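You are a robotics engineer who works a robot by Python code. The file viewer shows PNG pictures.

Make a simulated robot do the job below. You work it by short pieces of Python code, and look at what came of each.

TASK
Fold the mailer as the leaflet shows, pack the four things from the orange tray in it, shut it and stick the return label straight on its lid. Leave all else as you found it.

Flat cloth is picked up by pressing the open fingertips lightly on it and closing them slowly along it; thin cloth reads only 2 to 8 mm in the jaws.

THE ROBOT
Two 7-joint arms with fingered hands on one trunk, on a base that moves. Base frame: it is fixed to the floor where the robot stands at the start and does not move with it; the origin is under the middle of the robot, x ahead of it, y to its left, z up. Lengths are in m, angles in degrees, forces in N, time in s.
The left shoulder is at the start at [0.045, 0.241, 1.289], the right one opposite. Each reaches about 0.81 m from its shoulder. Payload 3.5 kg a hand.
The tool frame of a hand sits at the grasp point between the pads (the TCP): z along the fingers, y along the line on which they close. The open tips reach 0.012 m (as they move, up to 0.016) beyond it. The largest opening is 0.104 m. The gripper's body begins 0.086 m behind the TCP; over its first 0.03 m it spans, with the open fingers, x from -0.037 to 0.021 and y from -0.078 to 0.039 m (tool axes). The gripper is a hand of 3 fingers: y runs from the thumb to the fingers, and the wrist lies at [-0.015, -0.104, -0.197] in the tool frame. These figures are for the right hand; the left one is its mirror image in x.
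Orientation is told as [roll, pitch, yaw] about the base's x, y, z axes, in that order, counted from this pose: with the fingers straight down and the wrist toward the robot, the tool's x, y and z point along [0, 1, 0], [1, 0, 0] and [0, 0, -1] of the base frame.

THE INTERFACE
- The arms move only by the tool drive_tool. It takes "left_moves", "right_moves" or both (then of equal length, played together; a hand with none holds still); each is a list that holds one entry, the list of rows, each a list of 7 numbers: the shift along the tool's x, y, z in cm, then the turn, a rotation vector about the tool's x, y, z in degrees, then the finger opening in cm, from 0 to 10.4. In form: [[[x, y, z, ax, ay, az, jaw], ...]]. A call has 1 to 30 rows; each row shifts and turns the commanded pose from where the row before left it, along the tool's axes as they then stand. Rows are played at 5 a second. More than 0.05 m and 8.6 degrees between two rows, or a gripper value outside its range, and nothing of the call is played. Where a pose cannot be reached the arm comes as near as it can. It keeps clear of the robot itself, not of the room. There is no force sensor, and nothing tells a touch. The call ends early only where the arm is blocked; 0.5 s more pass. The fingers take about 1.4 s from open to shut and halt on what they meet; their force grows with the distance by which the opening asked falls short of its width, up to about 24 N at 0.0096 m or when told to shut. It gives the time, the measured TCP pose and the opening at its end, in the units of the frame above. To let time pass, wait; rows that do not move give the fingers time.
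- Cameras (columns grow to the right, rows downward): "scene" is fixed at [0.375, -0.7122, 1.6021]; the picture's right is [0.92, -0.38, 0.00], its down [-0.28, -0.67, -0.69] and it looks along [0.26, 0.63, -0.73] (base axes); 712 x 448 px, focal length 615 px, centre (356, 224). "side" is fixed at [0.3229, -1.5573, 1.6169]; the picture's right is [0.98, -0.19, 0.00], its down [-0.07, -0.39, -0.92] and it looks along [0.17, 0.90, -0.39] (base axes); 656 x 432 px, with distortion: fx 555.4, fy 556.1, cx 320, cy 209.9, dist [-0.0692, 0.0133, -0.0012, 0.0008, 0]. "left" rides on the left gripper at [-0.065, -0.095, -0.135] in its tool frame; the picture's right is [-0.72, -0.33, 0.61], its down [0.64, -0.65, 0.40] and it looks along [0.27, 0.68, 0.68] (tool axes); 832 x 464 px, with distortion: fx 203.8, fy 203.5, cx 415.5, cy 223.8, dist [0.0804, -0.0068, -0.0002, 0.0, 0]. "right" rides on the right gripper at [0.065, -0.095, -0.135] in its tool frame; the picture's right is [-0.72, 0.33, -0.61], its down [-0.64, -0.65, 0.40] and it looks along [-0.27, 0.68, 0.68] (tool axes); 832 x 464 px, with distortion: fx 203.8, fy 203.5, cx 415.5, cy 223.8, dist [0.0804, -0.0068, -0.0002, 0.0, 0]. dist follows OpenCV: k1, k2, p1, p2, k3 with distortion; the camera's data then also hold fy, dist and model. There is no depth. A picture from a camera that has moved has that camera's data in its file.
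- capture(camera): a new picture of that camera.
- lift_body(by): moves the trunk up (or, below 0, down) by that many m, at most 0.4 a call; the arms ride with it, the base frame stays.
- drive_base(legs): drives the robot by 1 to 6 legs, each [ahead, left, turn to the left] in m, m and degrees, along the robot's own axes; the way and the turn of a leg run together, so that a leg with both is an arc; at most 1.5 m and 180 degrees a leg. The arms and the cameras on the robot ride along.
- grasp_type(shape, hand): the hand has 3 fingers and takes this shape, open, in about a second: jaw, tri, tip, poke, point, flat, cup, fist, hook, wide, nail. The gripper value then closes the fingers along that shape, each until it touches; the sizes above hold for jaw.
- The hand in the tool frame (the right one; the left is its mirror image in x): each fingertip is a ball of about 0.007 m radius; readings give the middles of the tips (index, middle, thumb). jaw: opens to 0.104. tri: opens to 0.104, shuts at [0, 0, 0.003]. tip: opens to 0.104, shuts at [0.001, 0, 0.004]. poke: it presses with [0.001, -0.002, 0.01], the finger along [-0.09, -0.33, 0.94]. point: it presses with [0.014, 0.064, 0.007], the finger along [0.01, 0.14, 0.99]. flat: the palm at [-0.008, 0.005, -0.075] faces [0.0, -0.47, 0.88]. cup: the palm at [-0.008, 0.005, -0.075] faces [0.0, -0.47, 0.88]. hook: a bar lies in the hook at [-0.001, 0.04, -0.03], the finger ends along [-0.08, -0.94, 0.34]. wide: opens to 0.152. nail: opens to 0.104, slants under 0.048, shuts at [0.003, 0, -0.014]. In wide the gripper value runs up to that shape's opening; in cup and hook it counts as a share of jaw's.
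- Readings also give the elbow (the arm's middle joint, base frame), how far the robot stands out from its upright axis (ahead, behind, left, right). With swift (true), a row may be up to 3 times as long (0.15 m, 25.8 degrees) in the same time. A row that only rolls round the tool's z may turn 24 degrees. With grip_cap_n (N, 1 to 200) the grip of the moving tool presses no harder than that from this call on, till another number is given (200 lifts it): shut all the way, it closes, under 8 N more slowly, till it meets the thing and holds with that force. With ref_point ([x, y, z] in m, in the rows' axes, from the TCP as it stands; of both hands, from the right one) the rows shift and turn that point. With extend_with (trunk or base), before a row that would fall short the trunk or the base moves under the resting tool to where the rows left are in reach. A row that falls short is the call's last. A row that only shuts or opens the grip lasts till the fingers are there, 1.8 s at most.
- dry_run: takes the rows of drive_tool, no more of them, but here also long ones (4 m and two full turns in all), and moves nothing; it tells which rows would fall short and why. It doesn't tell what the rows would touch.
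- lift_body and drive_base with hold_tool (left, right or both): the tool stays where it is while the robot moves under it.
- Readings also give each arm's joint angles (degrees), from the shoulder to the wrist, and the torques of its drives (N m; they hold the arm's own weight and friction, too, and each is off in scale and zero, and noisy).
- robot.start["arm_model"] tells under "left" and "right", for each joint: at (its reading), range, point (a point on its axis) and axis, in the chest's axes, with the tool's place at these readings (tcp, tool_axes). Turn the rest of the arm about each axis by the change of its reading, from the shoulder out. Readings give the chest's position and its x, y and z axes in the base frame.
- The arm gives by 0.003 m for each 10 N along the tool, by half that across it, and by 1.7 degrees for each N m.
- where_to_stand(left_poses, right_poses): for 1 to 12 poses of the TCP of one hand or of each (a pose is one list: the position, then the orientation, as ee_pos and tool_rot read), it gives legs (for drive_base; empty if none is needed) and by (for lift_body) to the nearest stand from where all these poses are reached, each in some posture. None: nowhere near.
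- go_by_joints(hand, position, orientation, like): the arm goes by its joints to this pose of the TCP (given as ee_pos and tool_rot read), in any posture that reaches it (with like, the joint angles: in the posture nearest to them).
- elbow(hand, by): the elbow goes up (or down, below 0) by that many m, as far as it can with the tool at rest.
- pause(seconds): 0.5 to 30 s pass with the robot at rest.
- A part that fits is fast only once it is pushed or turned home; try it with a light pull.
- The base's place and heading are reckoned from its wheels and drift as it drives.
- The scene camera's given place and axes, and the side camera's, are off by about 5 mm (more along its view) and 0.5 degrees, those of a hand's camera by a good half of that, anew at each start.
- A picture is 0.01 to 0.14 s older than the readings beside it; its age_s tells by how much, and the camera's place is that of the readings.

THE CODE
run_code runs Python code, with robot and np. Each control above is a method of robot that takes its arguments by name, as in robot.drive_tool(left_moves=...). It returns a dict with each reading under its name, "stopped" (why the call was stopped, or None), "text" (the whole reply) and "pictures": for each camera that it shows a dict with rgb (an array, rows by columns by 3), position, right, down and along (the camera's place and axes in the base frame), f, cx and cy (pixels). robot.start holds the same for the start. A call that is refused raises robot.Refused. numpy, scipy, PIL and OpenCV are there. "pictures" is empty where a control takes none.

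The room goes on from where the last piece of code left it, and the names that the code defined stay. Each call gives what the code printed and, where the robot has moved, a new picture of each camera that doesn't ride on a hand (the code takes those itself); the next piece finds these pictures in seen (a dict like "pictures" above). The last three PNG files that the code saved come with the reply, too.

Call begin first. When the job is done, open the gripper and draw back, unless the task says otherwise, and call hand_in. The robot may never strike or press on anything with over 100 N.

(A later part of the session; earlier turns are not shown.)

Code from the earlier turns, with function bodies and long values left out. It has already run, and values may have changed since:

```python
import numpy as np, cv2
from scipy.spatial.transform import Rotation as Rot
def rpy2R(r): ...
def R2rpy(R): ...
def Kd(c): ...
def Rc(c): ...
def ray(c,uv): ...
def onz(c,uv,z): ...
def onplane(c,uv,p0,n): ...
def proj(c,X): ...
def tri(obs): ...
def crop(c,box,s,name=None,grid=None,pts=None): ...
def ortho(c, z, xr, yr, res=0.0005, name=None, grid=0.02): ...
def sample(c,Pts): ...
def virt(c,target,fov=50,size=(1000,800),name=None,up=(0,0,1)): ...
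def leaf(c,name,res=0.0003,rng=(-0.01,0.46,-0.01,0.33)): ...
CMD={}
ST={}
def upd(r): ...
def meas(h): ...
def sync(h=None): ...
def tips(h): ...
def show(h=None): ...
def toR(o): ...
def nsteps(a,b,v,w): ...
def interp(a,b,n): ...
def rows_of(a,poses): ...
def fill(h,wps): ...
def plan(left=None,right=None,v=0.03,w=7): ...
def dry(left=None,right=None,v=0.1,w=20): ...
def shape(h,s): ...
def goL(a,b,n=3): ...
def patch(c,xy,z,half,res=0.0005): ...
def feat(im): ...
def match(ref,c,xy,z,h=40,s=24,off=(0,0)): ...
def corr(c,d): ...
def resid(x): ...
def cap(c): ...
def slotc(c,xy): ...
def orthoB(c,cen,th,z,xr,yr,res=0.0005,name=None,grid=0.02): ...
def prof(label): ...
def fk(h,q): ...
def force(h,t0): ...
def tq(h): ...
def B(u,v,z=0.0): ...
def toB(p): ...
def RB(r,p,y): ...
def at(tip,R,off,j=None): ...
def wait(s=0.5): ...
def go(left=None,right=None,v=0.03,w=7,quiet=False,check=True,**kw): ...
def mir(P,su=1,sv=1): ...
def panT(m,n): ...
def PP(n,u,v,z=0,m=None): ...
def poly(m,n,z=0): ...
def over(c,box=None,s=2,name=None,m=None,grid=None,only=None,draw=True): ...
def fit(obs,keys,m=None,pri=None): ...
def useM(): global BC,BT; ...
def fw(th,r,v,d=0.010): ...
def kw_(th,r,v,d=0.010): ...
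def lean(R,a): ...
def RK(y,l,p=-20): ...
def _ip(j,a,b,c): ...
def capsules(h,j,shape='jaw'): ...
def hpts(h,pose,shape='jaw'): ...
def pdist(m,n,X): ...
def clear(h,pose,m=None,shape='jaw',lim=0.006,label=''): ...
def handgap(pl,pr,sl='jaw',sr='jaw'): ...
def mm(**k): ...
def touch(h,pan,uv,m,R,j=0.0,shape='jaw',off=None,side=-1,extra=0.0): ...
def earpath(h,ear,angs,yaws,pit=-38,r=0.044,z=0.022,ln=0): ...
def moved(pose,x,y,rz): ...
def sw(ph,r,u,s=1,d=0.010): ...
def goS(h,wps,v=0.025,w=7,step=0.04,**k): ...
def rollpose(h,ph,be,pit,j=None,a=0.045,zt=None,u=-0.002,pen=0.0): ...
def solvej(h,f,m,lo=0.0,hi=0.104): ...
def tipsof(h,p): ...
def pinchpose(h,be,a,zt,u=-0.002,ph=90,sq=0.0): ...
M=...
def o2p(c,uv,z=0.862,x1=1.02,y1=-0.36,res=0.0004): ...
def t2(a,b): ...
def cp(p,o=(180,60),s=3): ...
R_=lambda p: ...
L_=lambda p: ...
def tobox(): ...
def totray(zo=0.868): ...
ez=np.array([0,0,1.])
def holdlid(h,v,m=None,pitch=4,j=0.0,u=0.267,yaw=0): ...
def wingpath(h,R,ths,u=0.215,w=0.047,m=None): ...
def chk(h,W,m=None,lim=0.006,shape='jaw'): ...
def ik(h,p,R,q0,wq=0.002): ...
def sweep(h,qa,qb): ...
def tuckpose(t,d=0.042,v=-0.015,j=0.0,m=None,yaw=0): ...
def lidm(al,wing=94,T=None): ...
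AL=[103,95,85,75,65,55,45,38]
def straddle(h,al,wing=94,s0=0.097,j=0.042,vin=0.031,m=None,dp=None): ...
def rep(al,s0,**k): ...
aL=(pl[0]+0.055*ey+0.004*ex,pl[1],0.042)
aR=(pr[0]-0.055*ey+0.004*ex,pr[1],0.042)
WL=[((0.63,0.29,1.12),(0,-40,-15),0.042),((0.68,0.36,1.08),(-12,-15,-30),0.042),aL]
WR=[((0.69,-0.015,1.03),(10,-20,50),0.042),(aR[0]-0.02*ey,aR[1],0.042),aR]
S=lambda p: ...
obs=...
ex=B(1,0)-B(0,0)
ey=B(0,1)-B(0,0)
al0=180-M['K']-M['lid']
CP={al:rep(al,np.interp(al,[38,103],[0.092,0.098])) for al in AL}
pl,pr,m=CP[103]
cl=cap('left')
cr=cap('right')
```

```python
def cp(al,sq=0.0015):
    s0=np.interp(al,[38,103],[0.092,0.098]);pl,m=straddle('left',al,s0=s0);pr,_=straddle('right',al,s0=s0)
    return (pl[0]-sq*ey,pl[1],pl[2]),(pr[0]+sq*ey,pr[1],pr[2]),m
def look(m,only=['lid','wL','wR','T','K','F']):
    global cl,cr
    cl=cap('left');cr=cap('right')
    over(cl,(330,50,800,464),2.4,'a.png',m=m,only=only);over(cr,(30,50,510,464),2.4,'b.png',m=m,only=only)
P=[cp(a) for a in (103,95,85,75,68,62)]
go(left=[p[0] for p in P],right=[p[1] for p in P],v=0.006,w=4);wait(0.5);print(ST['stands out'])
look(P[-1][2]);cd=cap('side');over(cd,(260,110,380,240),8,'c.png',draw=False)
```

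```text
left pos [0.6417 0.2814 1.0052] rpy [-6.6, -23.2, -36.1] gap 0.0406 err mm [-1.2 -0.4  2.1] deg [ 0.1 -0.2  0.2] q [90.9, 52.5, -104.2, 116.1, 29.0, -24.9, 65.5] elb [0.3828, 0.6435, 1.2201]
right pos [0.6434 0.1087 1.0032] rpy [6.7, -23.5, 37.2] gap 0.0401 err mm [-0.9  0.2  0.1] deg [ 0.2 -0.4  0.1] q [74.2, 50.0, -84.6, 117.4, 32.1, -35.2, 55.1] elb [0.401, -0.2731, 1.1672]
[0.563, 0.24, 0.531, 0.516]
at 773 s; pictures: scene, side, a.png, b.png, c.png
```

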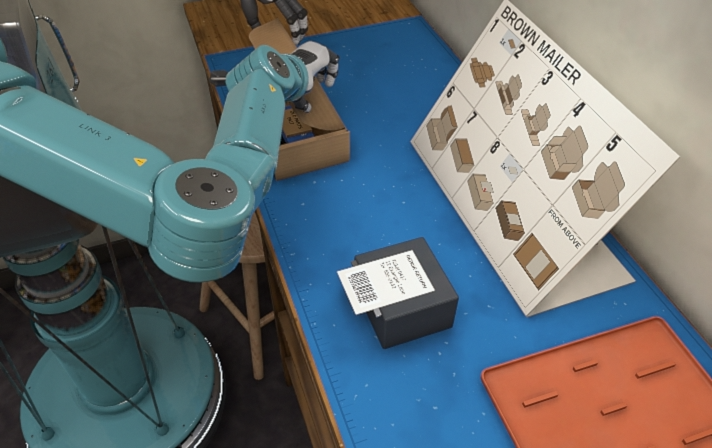

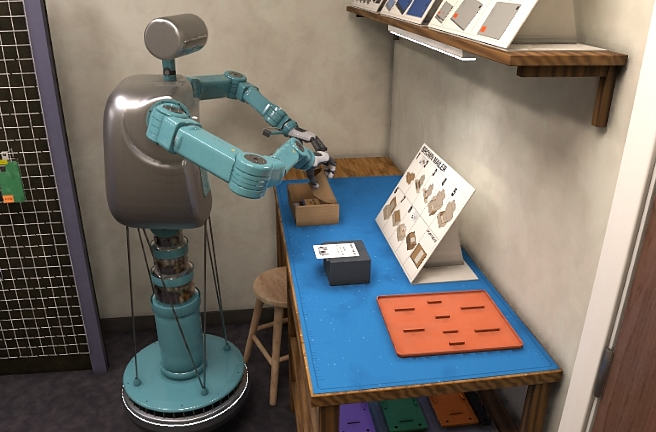

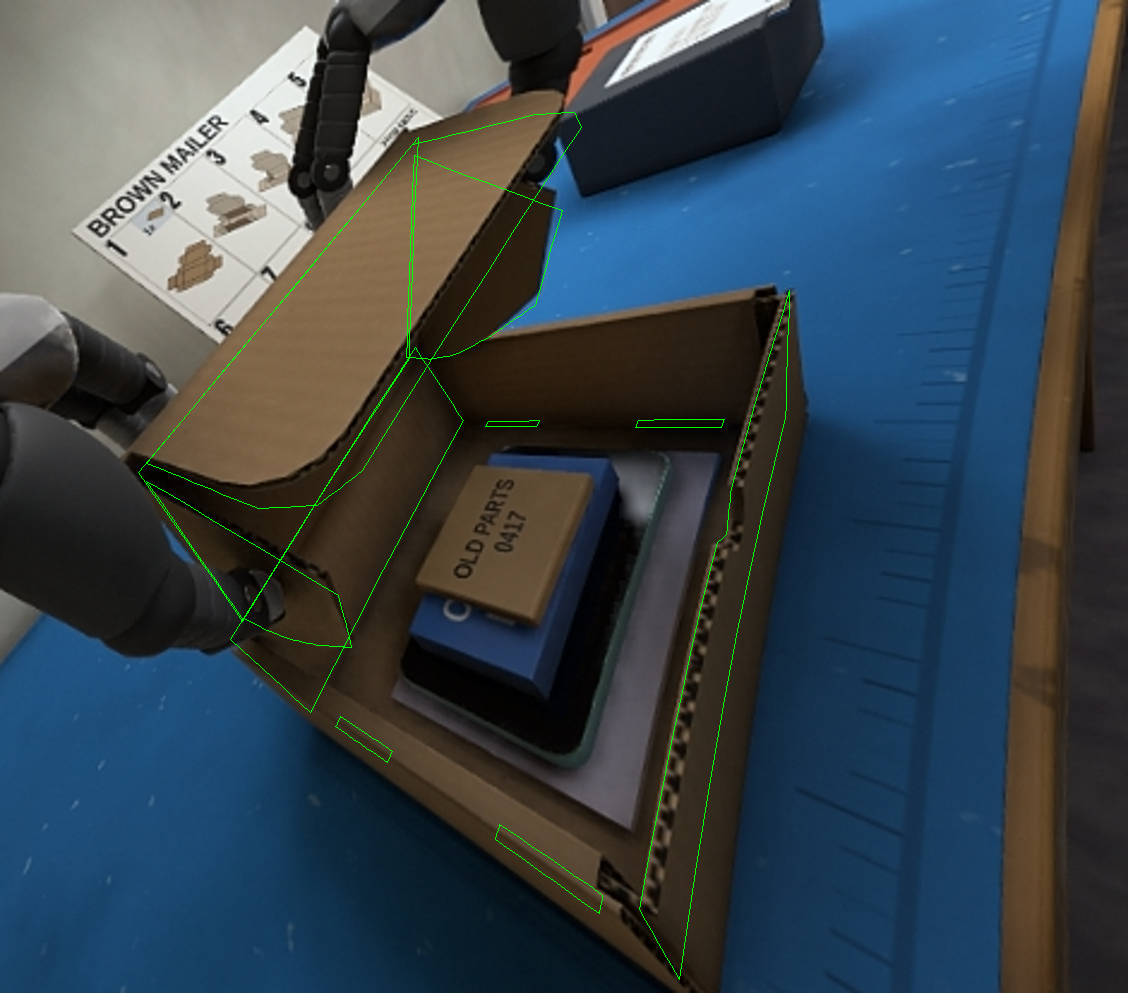

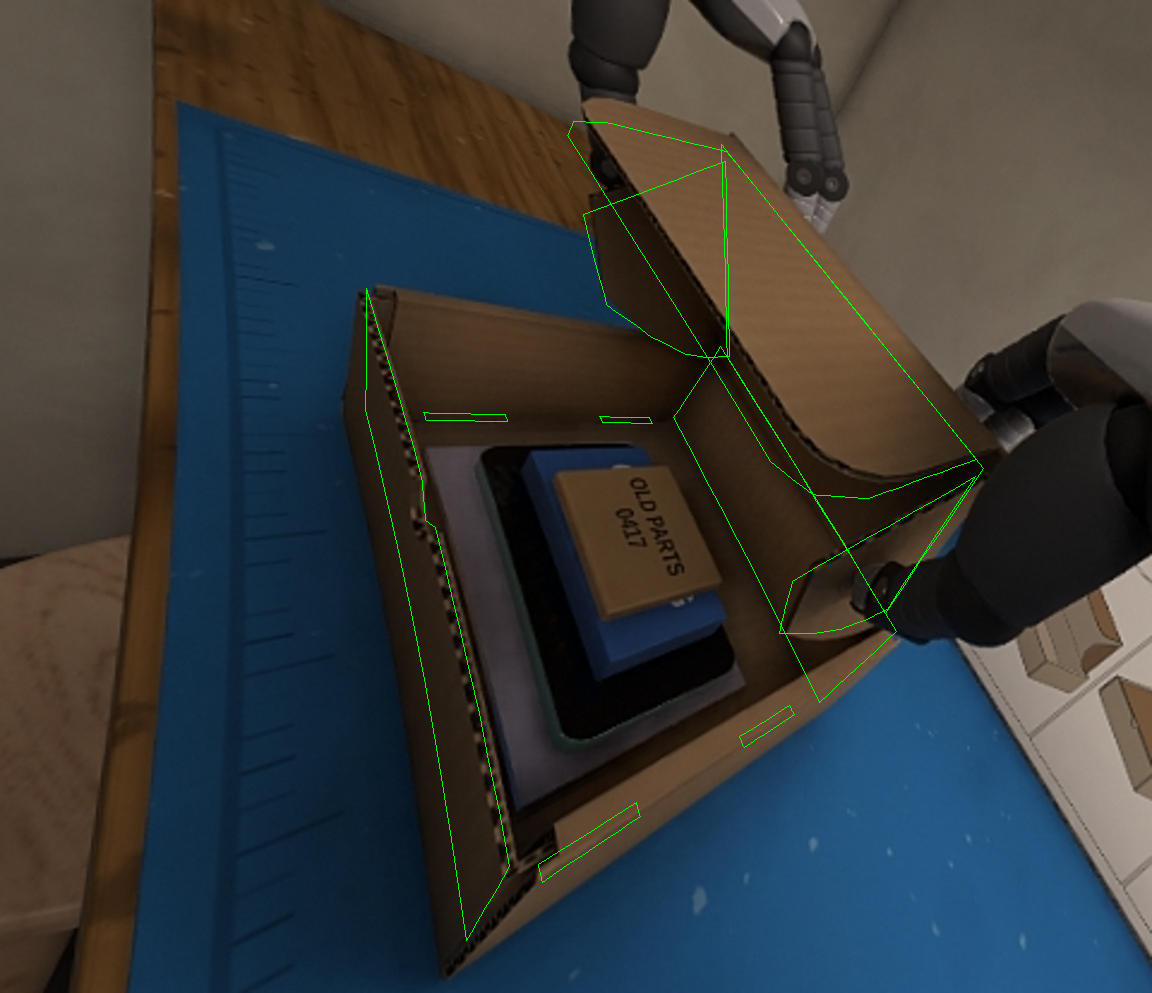

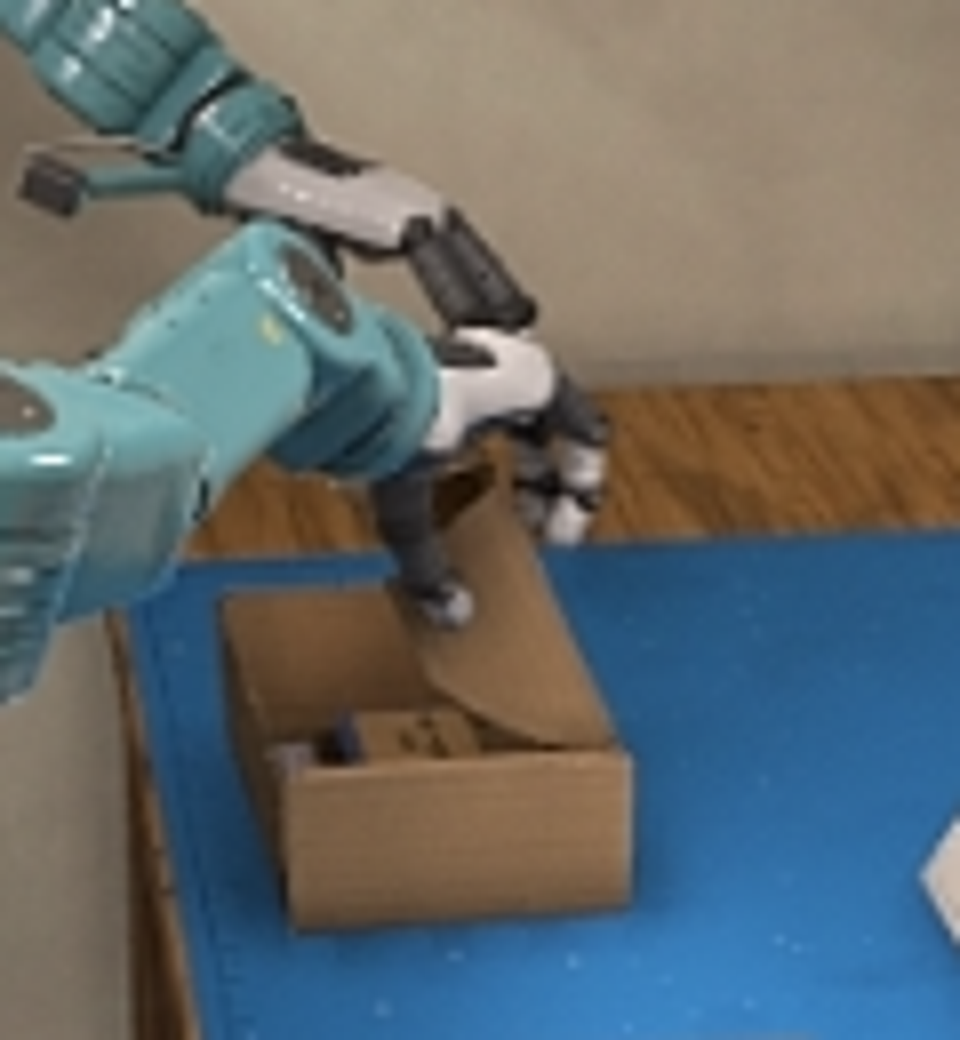

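```python
P=[cp(a) for a in (55,48,42,35)]
go(left=[p[0] for p in P],right=[p[1] for p in P],v=0.005,w=4);wait(0.5);print(ST['stands out'])
look(lidm(38));cd=cap('side');over(cd,(260,110,380,240),8,'c.png',draw=False)
```

```text
left pos [0.6128 0.2821 0.968 ] rpy [0.5, -43.2, -48.6] gap 0.0419 err mm [-0.8  0.1 -0.5] deg [ 0.3 -0.3  0.1] q [43.4, 56.6, -66.9, 114.5, -21.3, -5.1, 78.0] elb [0.2991, 0.6547, 1.0989]
right pos [0.6144 0.1084 0.9684] rpy [0.1, -43.5, 49.1] gap 0.043 err mm [-0.6  0.6 -0.1] deg [ 0.3 -0.1 -0.1] q [40.1, 52.4, -64.2, 116.3, -11.1, -11.0, 65.2] elb [0.3251, -0.2869, 1.0807]
[0.519, 0.24, 0.549, 0.536]
at 776 s; pictures: scene, side, a.png, b.png, c.png
```

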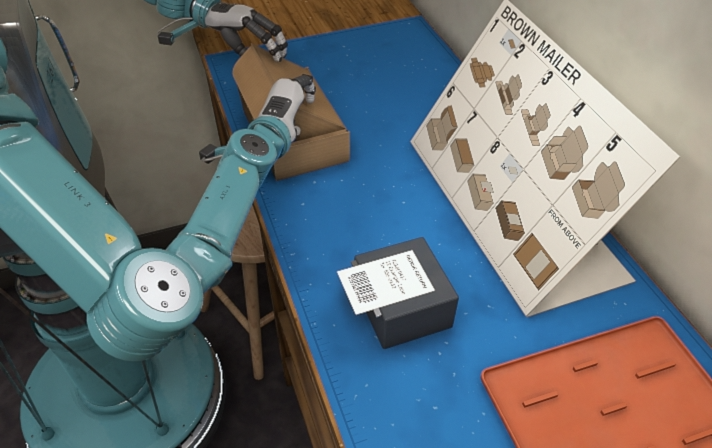

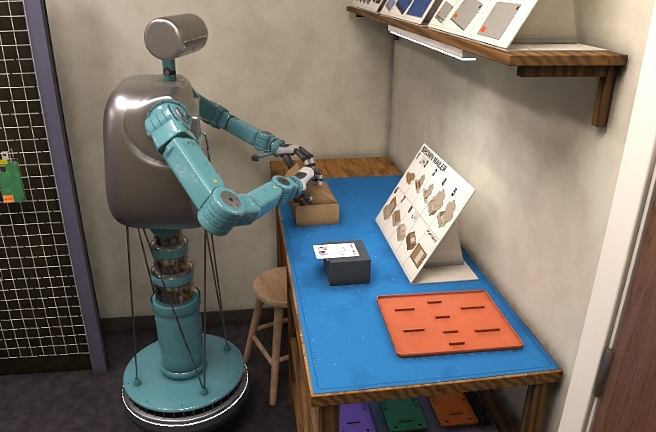

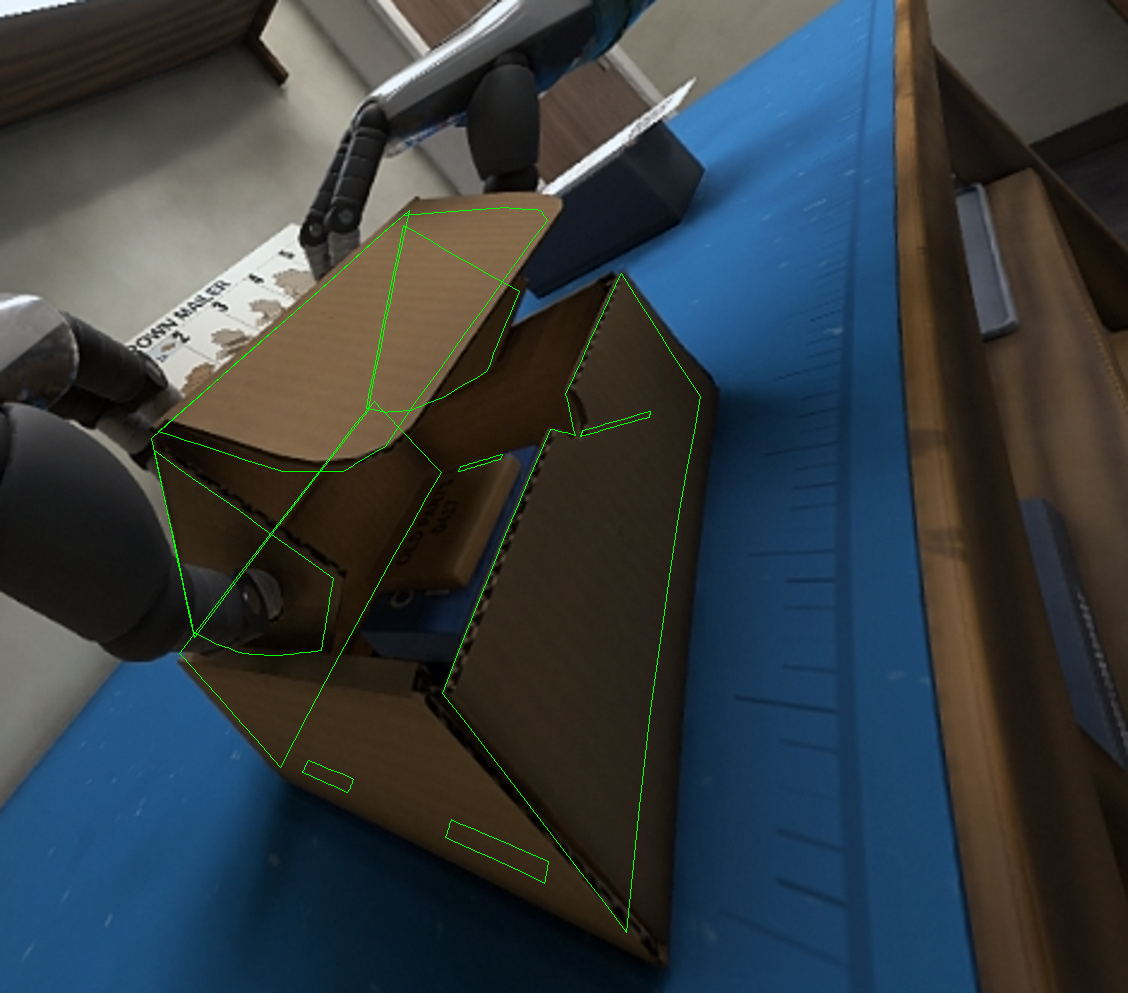

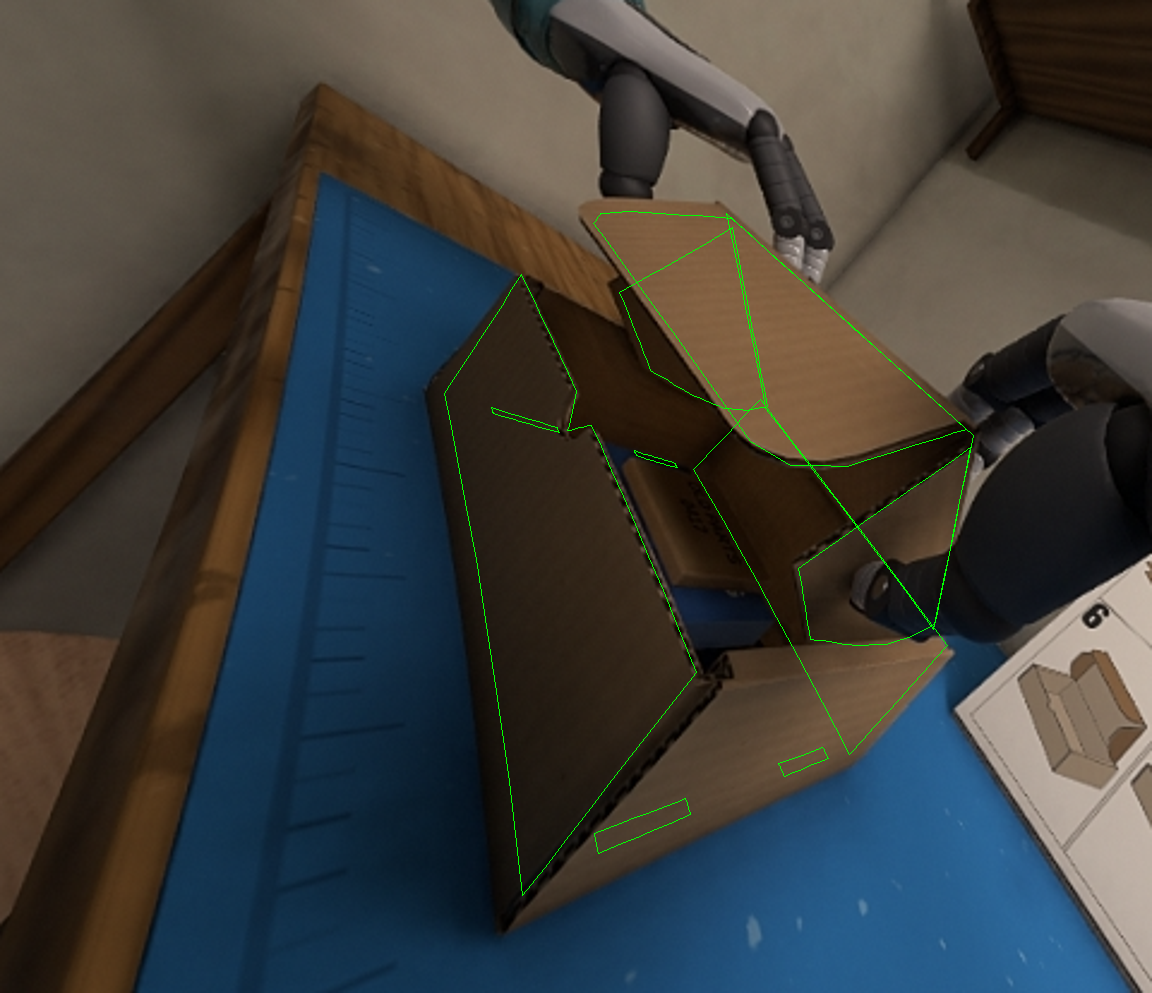

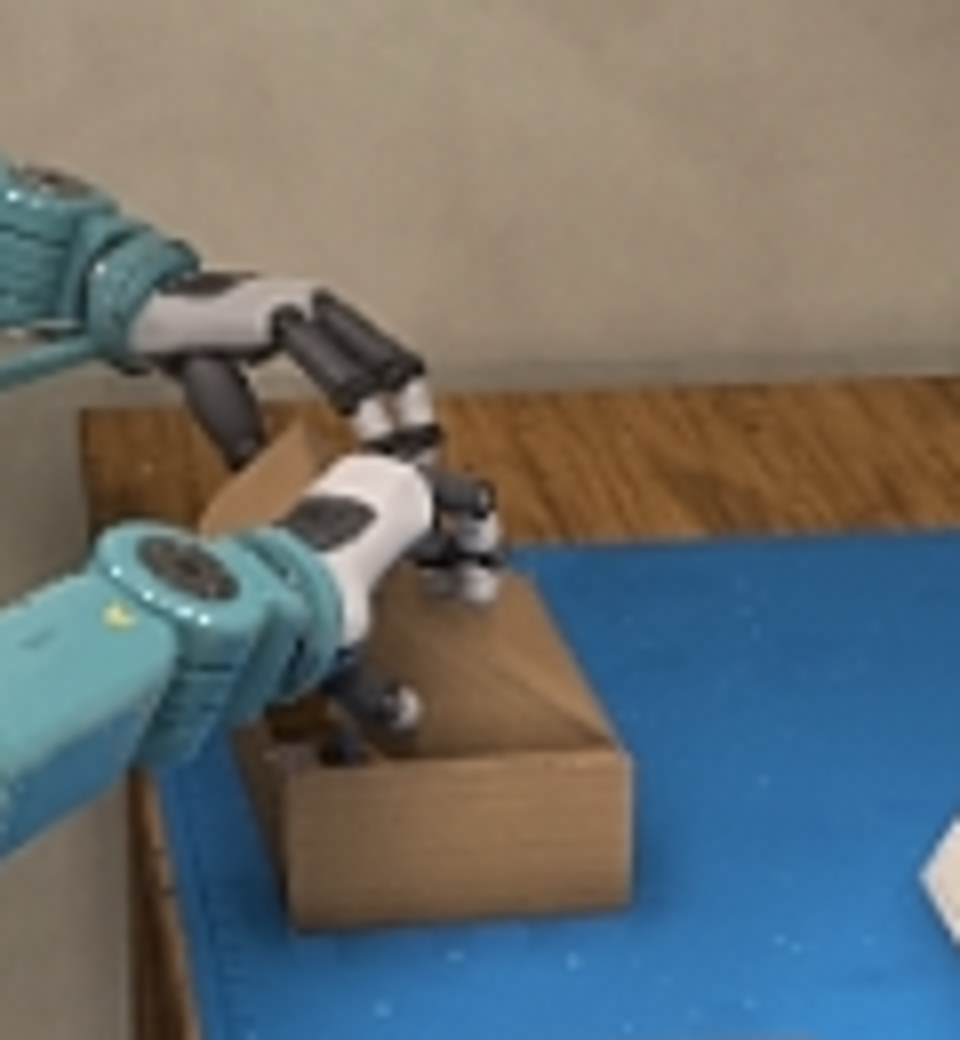

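```python
def lidhold(h,al,R,j,s0=0.09,v=0.078,m=None,extra=0.0):
    sg=1 if h=='left' else -1;m=m or lidm(al,89)
    T=panT(m,'lid');nv=T[:3,2]
    p=PP('lid',0.137+s0,sg*v,-0.02,m)-R@np.array([0,j/2+0.007,0.004])
    N,X,r=hpts(h,(p,R,j));N=np.array(N);fi=(N=='idx2')|(N=='mid2')
    gl=(-(X[fi]-T[:3,3])@nv-0.003-r[fi]).min()
    return (p+nv*(gl+extra),R,j)
RLH=RB(0,-33,-65);JL=0.052
for al in (35,28,20,10,0): clear('left',lidhold('left',al,RLH,JL),lidm(al,89,100),lim=0.008,label=str(al))
RTK=RB(0,-50,25)
def tk(al,T,d=0.026,v=-0.035): 
    m=lidm(al,89,T);return touch('right','T',(0.271+d,v),m,RTK),m
for al,T in ((37,78),(35,103),(28,103),(23,101)):
    p,m=tk(al,T);clear('right',p,m,lim=0.008,label=str((al,T,np.round(toB(p[0]),3),handgap(lidhold('left',al,RLH,JL),p))))
pl,pr=CMD['left'],CMD['right']
go(left=[(pl[0]+0.008*ey,None,None)],right=[(pr[0]-0.008*ey,None,None)],v=0.004)
go(left=[lidhold('left',35,RLH,JL)],v=0.004,w=4);wait(0.5)
look(lidm(38,89));print(ST['stands out'])
```

```text
35 left lid:idx2 +0
28 left lid:idx2 +0,mid2 +7
20 left lid:idx2 +0,mid2 +5
10 left lid:idx2 +0,mid2 +2
0 left lid:mid2 +0,idx2 +1; wL:mid2 +8
(37, 78, array([-0.067, -0.034,  0.141]), ('idx1', 'idx2', 107)) right T:mid2 +0,idx2 +4,thb2 +4
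(35, 103, array([-0.064, -0.034,  0.127]), ('idx2', 'idx2', 105)) right lid:mid1 +6,mid2 +7; T:mid2 +0,mid1 +3,idx2 +5
(28, 103, array([-0.07 , -0.034,  0.111]), ('idx2', 'idx2', 105)) right lid:mid1 +4,mid2 +5; T:mid2 +0,mid1 +1,idx2 +5
(23, 101, array([-0.075, -0.034,  0.099]), ('idx2', 'idx2', 105)) right lid:mid1 +4,mid2 +5; T:mid1 +0,mid2 +0,idx2 +6
left pos [0.6124 0.2893 0.9682] rpy [0.4, -43.0, -48.7] gap 0.0425 err mm [-1.2 -0.7 -0.3] deg [ 0.4 -0.1 -0. ] q [42.2, 57.4, -65.6, 114.2, -21.3, -3.7, 78.0] elb [0.2969, 0.6576, 1.0996]
right pos [0.6148 0.1013 0.9678] rpy [0.2, -43.5, 49.0] gap 0.0401 err mm [-0.3  1.5 -0.7] deg [ 0.3 -0.1 -0.2] q [39.5, 53.4, -63.4, 116.1, -11.0, -9.8, 65.4] elb [0.3251, -0.2896, 1.0851]
left pos [0.6163 0.3003 0.9698] rpy [0.0, -33.2, -64.8] gap 0.0514 err mm [-0.2  0.3 -0.1] deg [-0.2 -0.1 -0.2] q [77.1, 57.6, -97.5, 103.8, -19.3, 15.5, 87.7] elb [0.3524, 0.6578, 1.1811]
[0.52, 0.24, 0.548, 0.54]
at 779 s; pictures: scene, side, a.png, b.png
```

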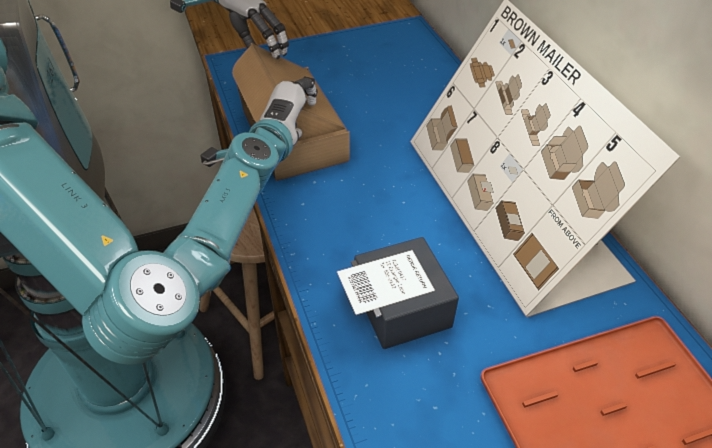

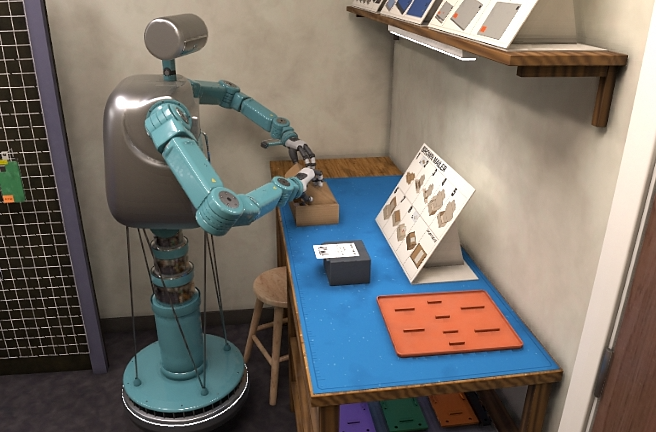

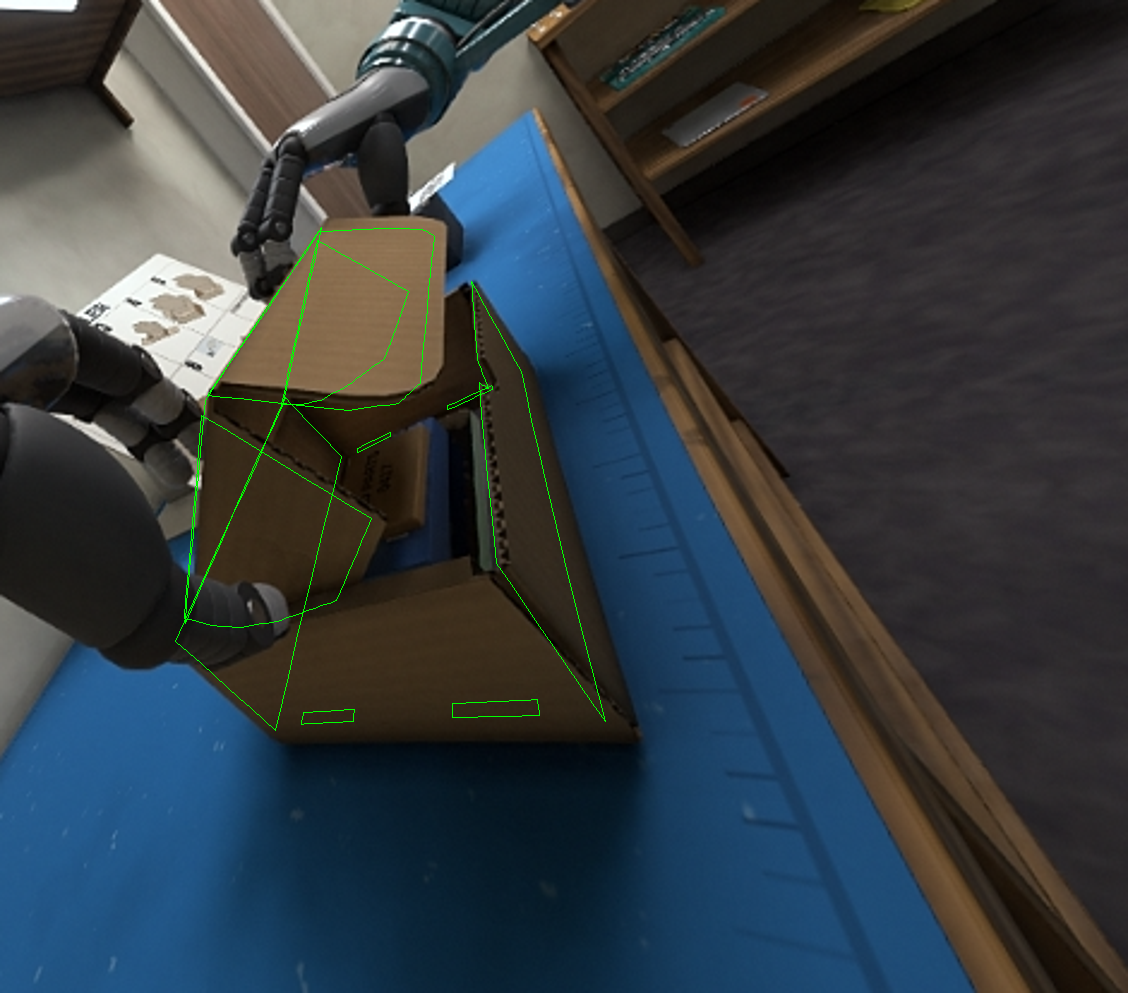

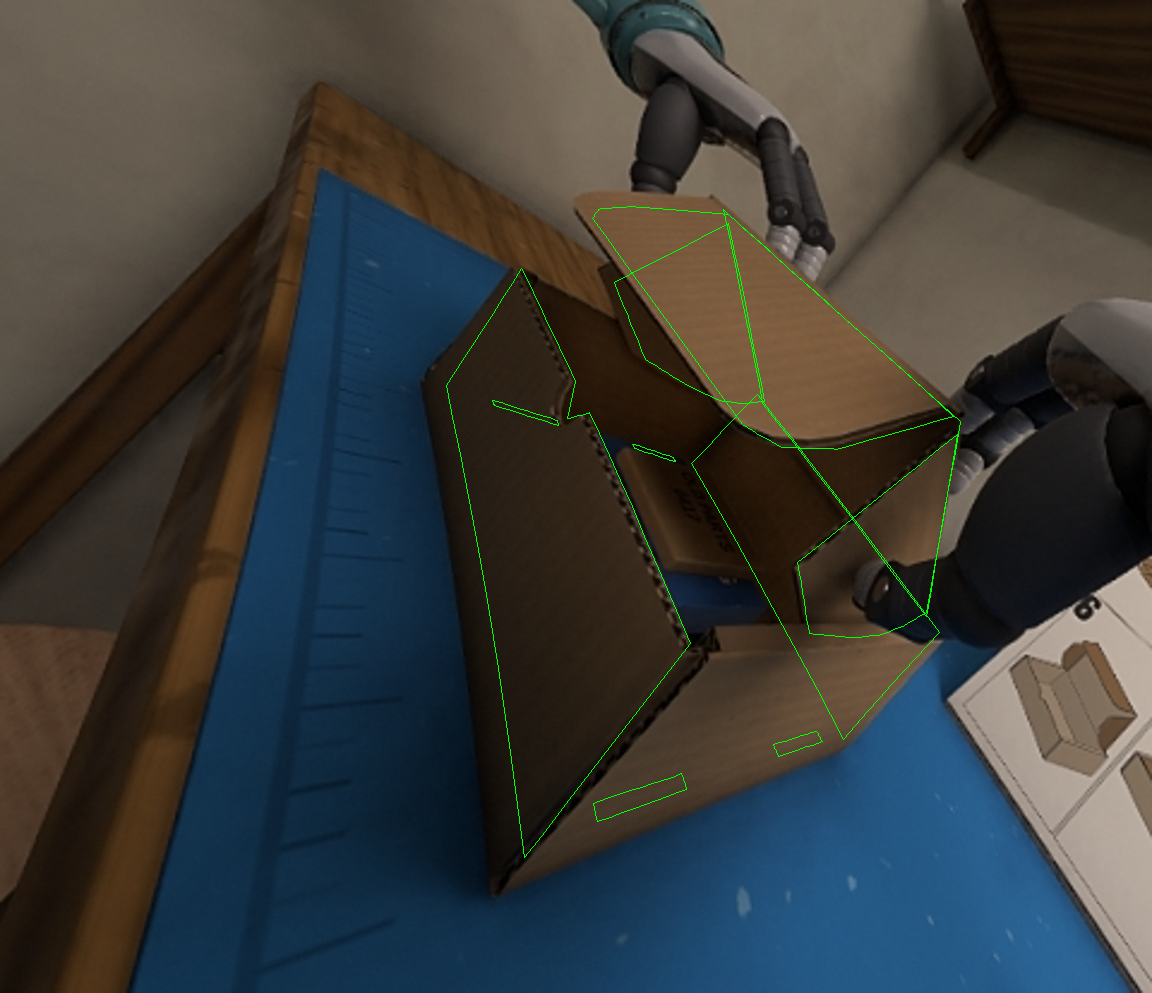

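```python
def lidm(al,wing=94,T=None):
    m=mm(wL=wing,wR=wing);m['K']=90.5;m['lid']=180-al-m['K']
    if T is not None: m['T']=T
    return m
RTK=RB(0,-62,25)
def tk(al,T,d=0.03,v=-0.035): 
    m=lidm(al,89,T);return touch('right','T',(0.271+d,v),m,RTK),m
for al,T in ((38,78),(35,103),(28,103),(23,101)):
    p,m=tk(al,T);clear('right',p,m,lim=0.008,label=str((al,T,np.round(toB(p[0]),3))))
pr=CMD['right'];p0=tk(38,76)[0]
WR=[(pr[0]-0.012*ey+0.012*ez,None,0.05),(pr[0]-0.05*ey+0.025*ez-0.01*ex,RB(0,-48,45),0.03),(B(-0.08,-0.125,0.14),RB(0,-55,35),0.0),(B(-0.10,-0.08,0.145),RTK,0.0),(p0[0]-0.015*ex+0.01*ez,RTK,0.0)]
chk('right',WR,lidm(38,89,76),lim=0.004)
dry(right=WR+[tk(35,103)[0],tk(23,101)[0]],v=0.04,w=8)
go(right=WR,v=0.02);wait(0.5)
look(lidm(38,89,76))
go(right=[tk(38,t)[0] for t in (78,86,94,103)],v=0.004);wait(0.5)
cl=cap('left');over(cl,(380,90,640,380),4,'c.png',m=lidm(37,89,103),only=['lid','T','F'])
```

```text
(38, 78, array([-0.071, -0.035,  0.14 ])) right T:mid2 +0,thb2 +4,idx2 +5
(35, 103, array([-0.068, -0.035,  0.122])) right T:mid2 +0,mid1 +6,idx2 +6
(28, 103, array([-0.073, -0.035,  0.106])) right T:mid2 +0,mid1 +4,idx2 +6
(23, 101, array([-0.077, -0.035,  0.094])) right T:mid2 +0,mid1 +3,idx2 +6
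[0.615 0.094 0.975] right lid:idx2 +3
every row is in reach
right fingertips at the last pose, as now bent (base frame): [[0.562, 0.173, 0.973], [0.568, 0.158, 0.973], [0.538, 0.156, 0.924]]
right pos [0.5383 0.161  1.0066] rpy [-0.4, -62.0, 26.0] gap 0.0 err mm [-2.3  1.3 -0.3] deg [-0.2 -0.1  0.2] q [-12.9, 11.2, -33.7, 129.1, -53.6, -13.3, 49.6] elb [0.1226, -0.1111, 0.9475]
right pos [0.5594 0.1614 0.9867] rpy [-0.4, -62.2, 26.0] gap 0.0 err mm [-2.9  1.6  1.6] deg [-0.1 -0.3  0.2] q [-11.5, 8.1, -30.0, 122.8, -54.2, -7.7, 50.9] elb [0.1303, -0.0971, 0.9468]
at 786 s; pictures: scene, side, a.png, b.png, c.png
```

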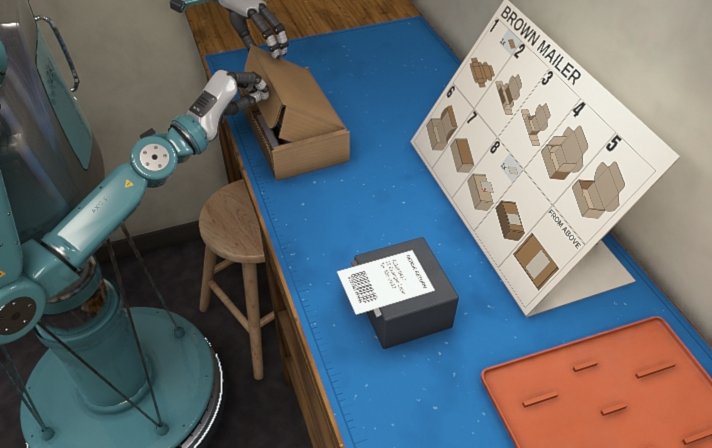

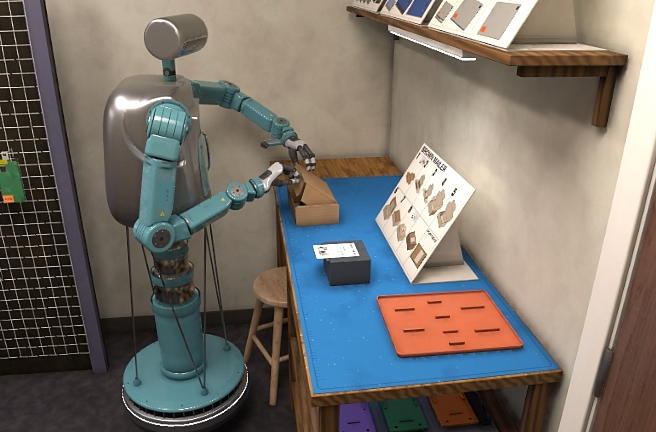

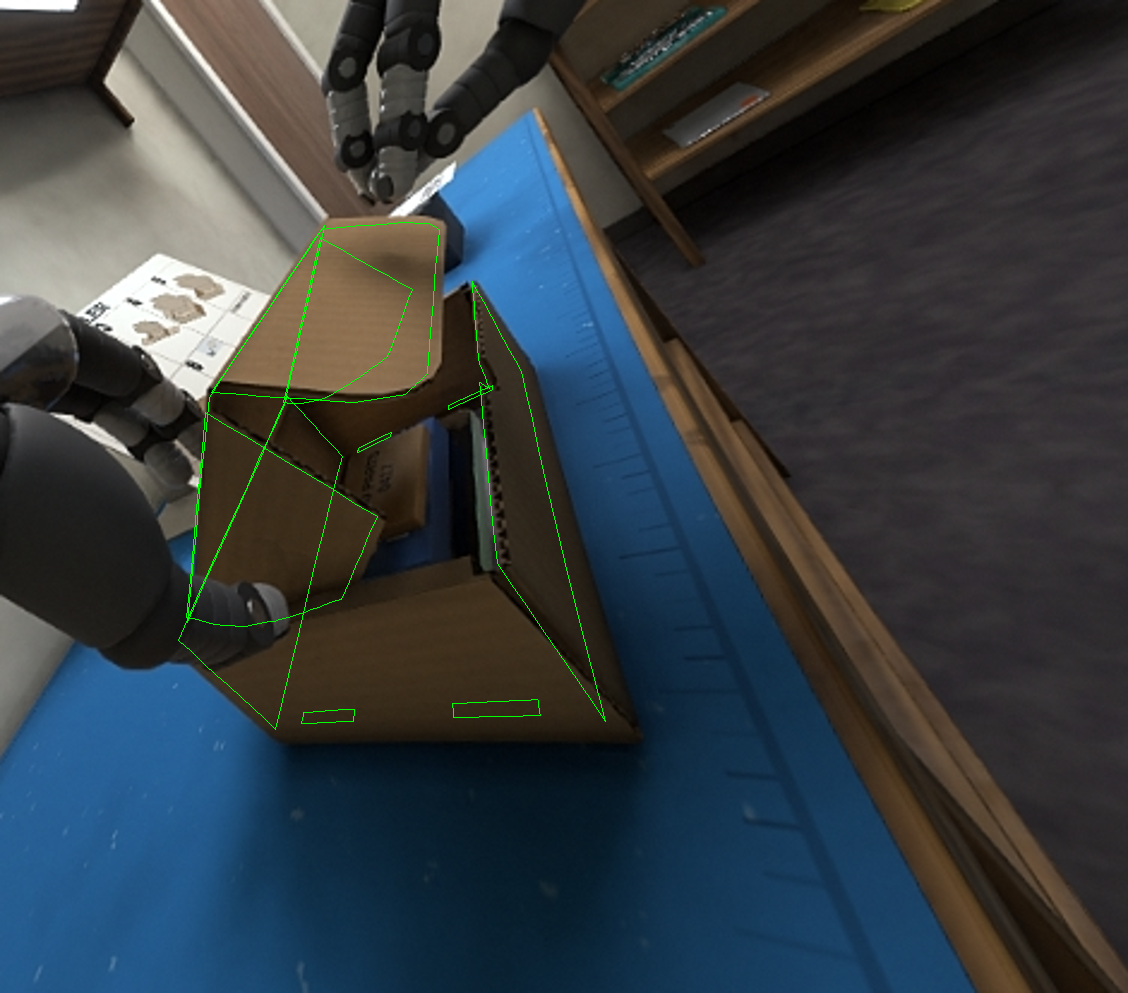

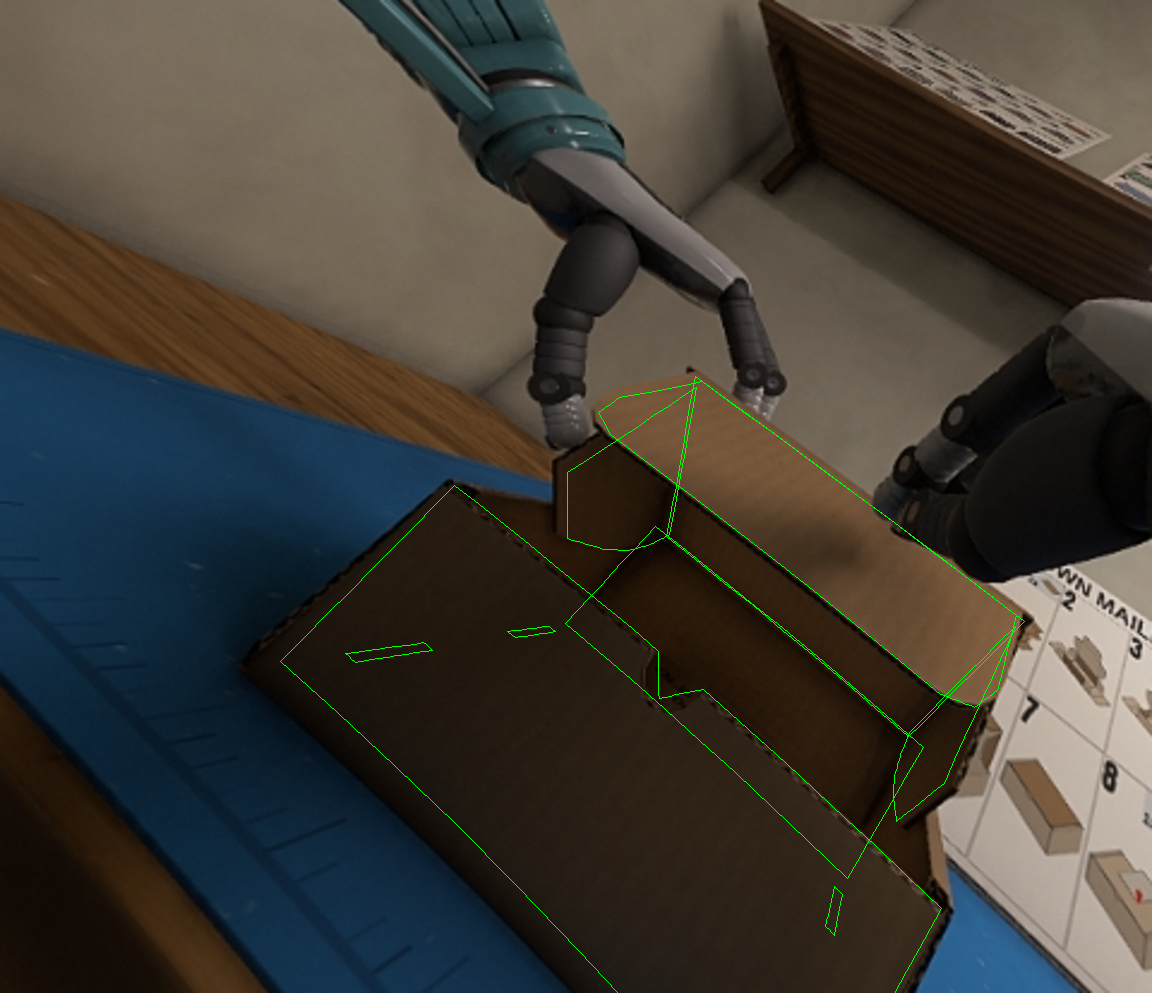

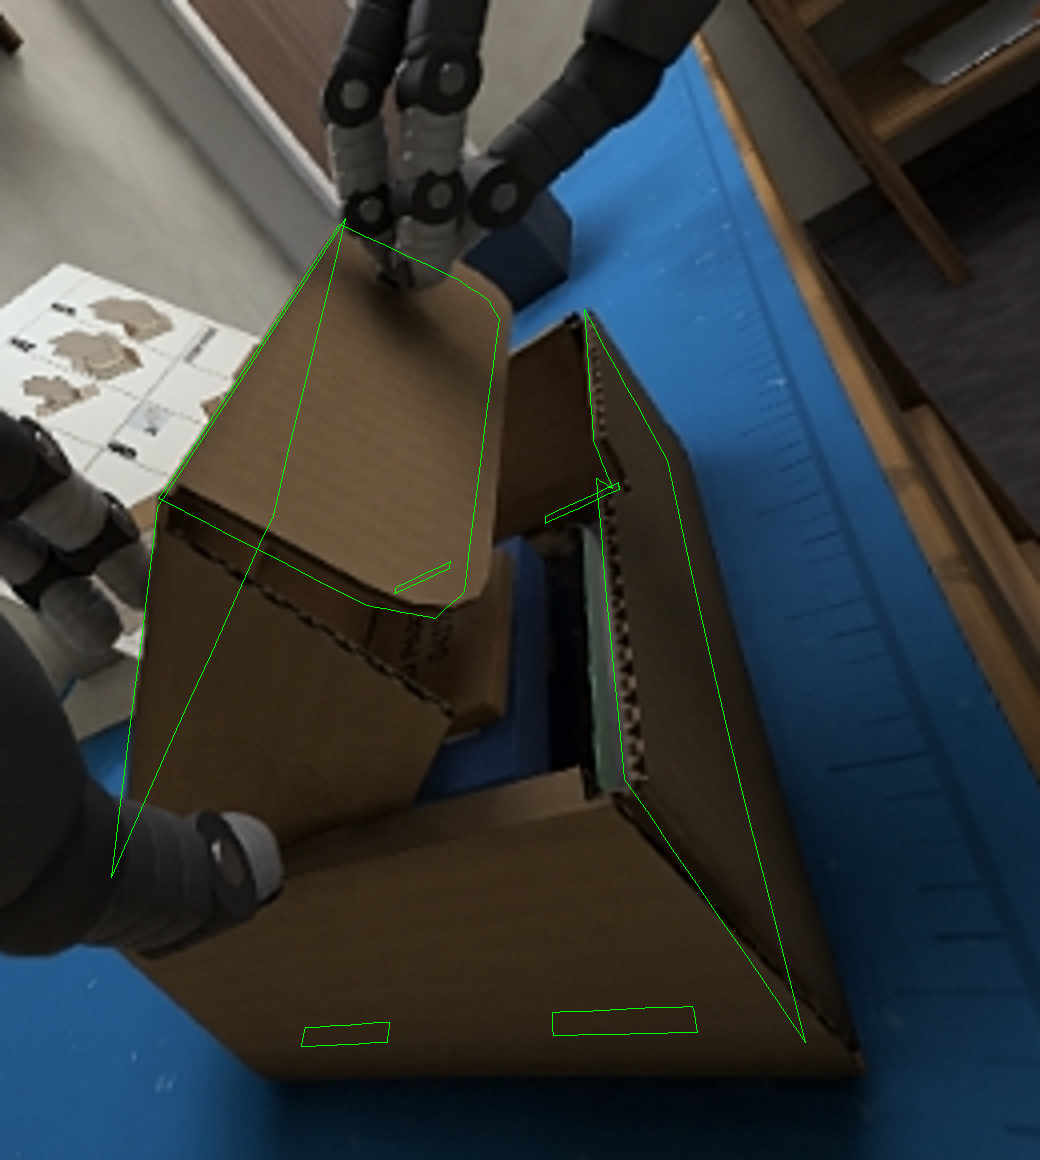

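```python
go(right=[tk(38,108)[0]],v=0.004,quiet=True)
As=(35,32,29)
go(left=[lidhold('left',a-2.5,RLH,JL) for a in As],right=[tk(a,108)[0] for a in As],v=0.004);wait(0.5)
cl=cap('left');over(cl,(380,90,640,380),4,'c.png',m=lidm(29,89,104),only=['lid','T','F'])
cs=cap('scene');over(cs,(200,20,380,190),6,'a.png',draw=False)
```

```text
left pos [0.6049 0.299  0.959 ] rpy [0.1, -33.1, -64.6] gap 0.0511 err mm [-1.1 -0.9  0.2] deg [-0.1 -0.1  0. ] q [74.3, 58.4, -96.3, 105.2, -19.2, 14.4, 85.8] elb [0.3457, 0.6611, 1.1716]
right pos [0.5528 0.1617 0.9621] rpy [-0.4, -62.2, 26.0] gap 0.0 err mm [-3.4  1.9 -0.6] deg [-0.1 -0.3  0.2] q [-16.2, 2.2, -25.0, 119.0, -56.8, 1.6, 49.5] elb [0.1061, -0.0657, 0.9514]
at 789 s; pictures: scene, side, c.png, a.png
```

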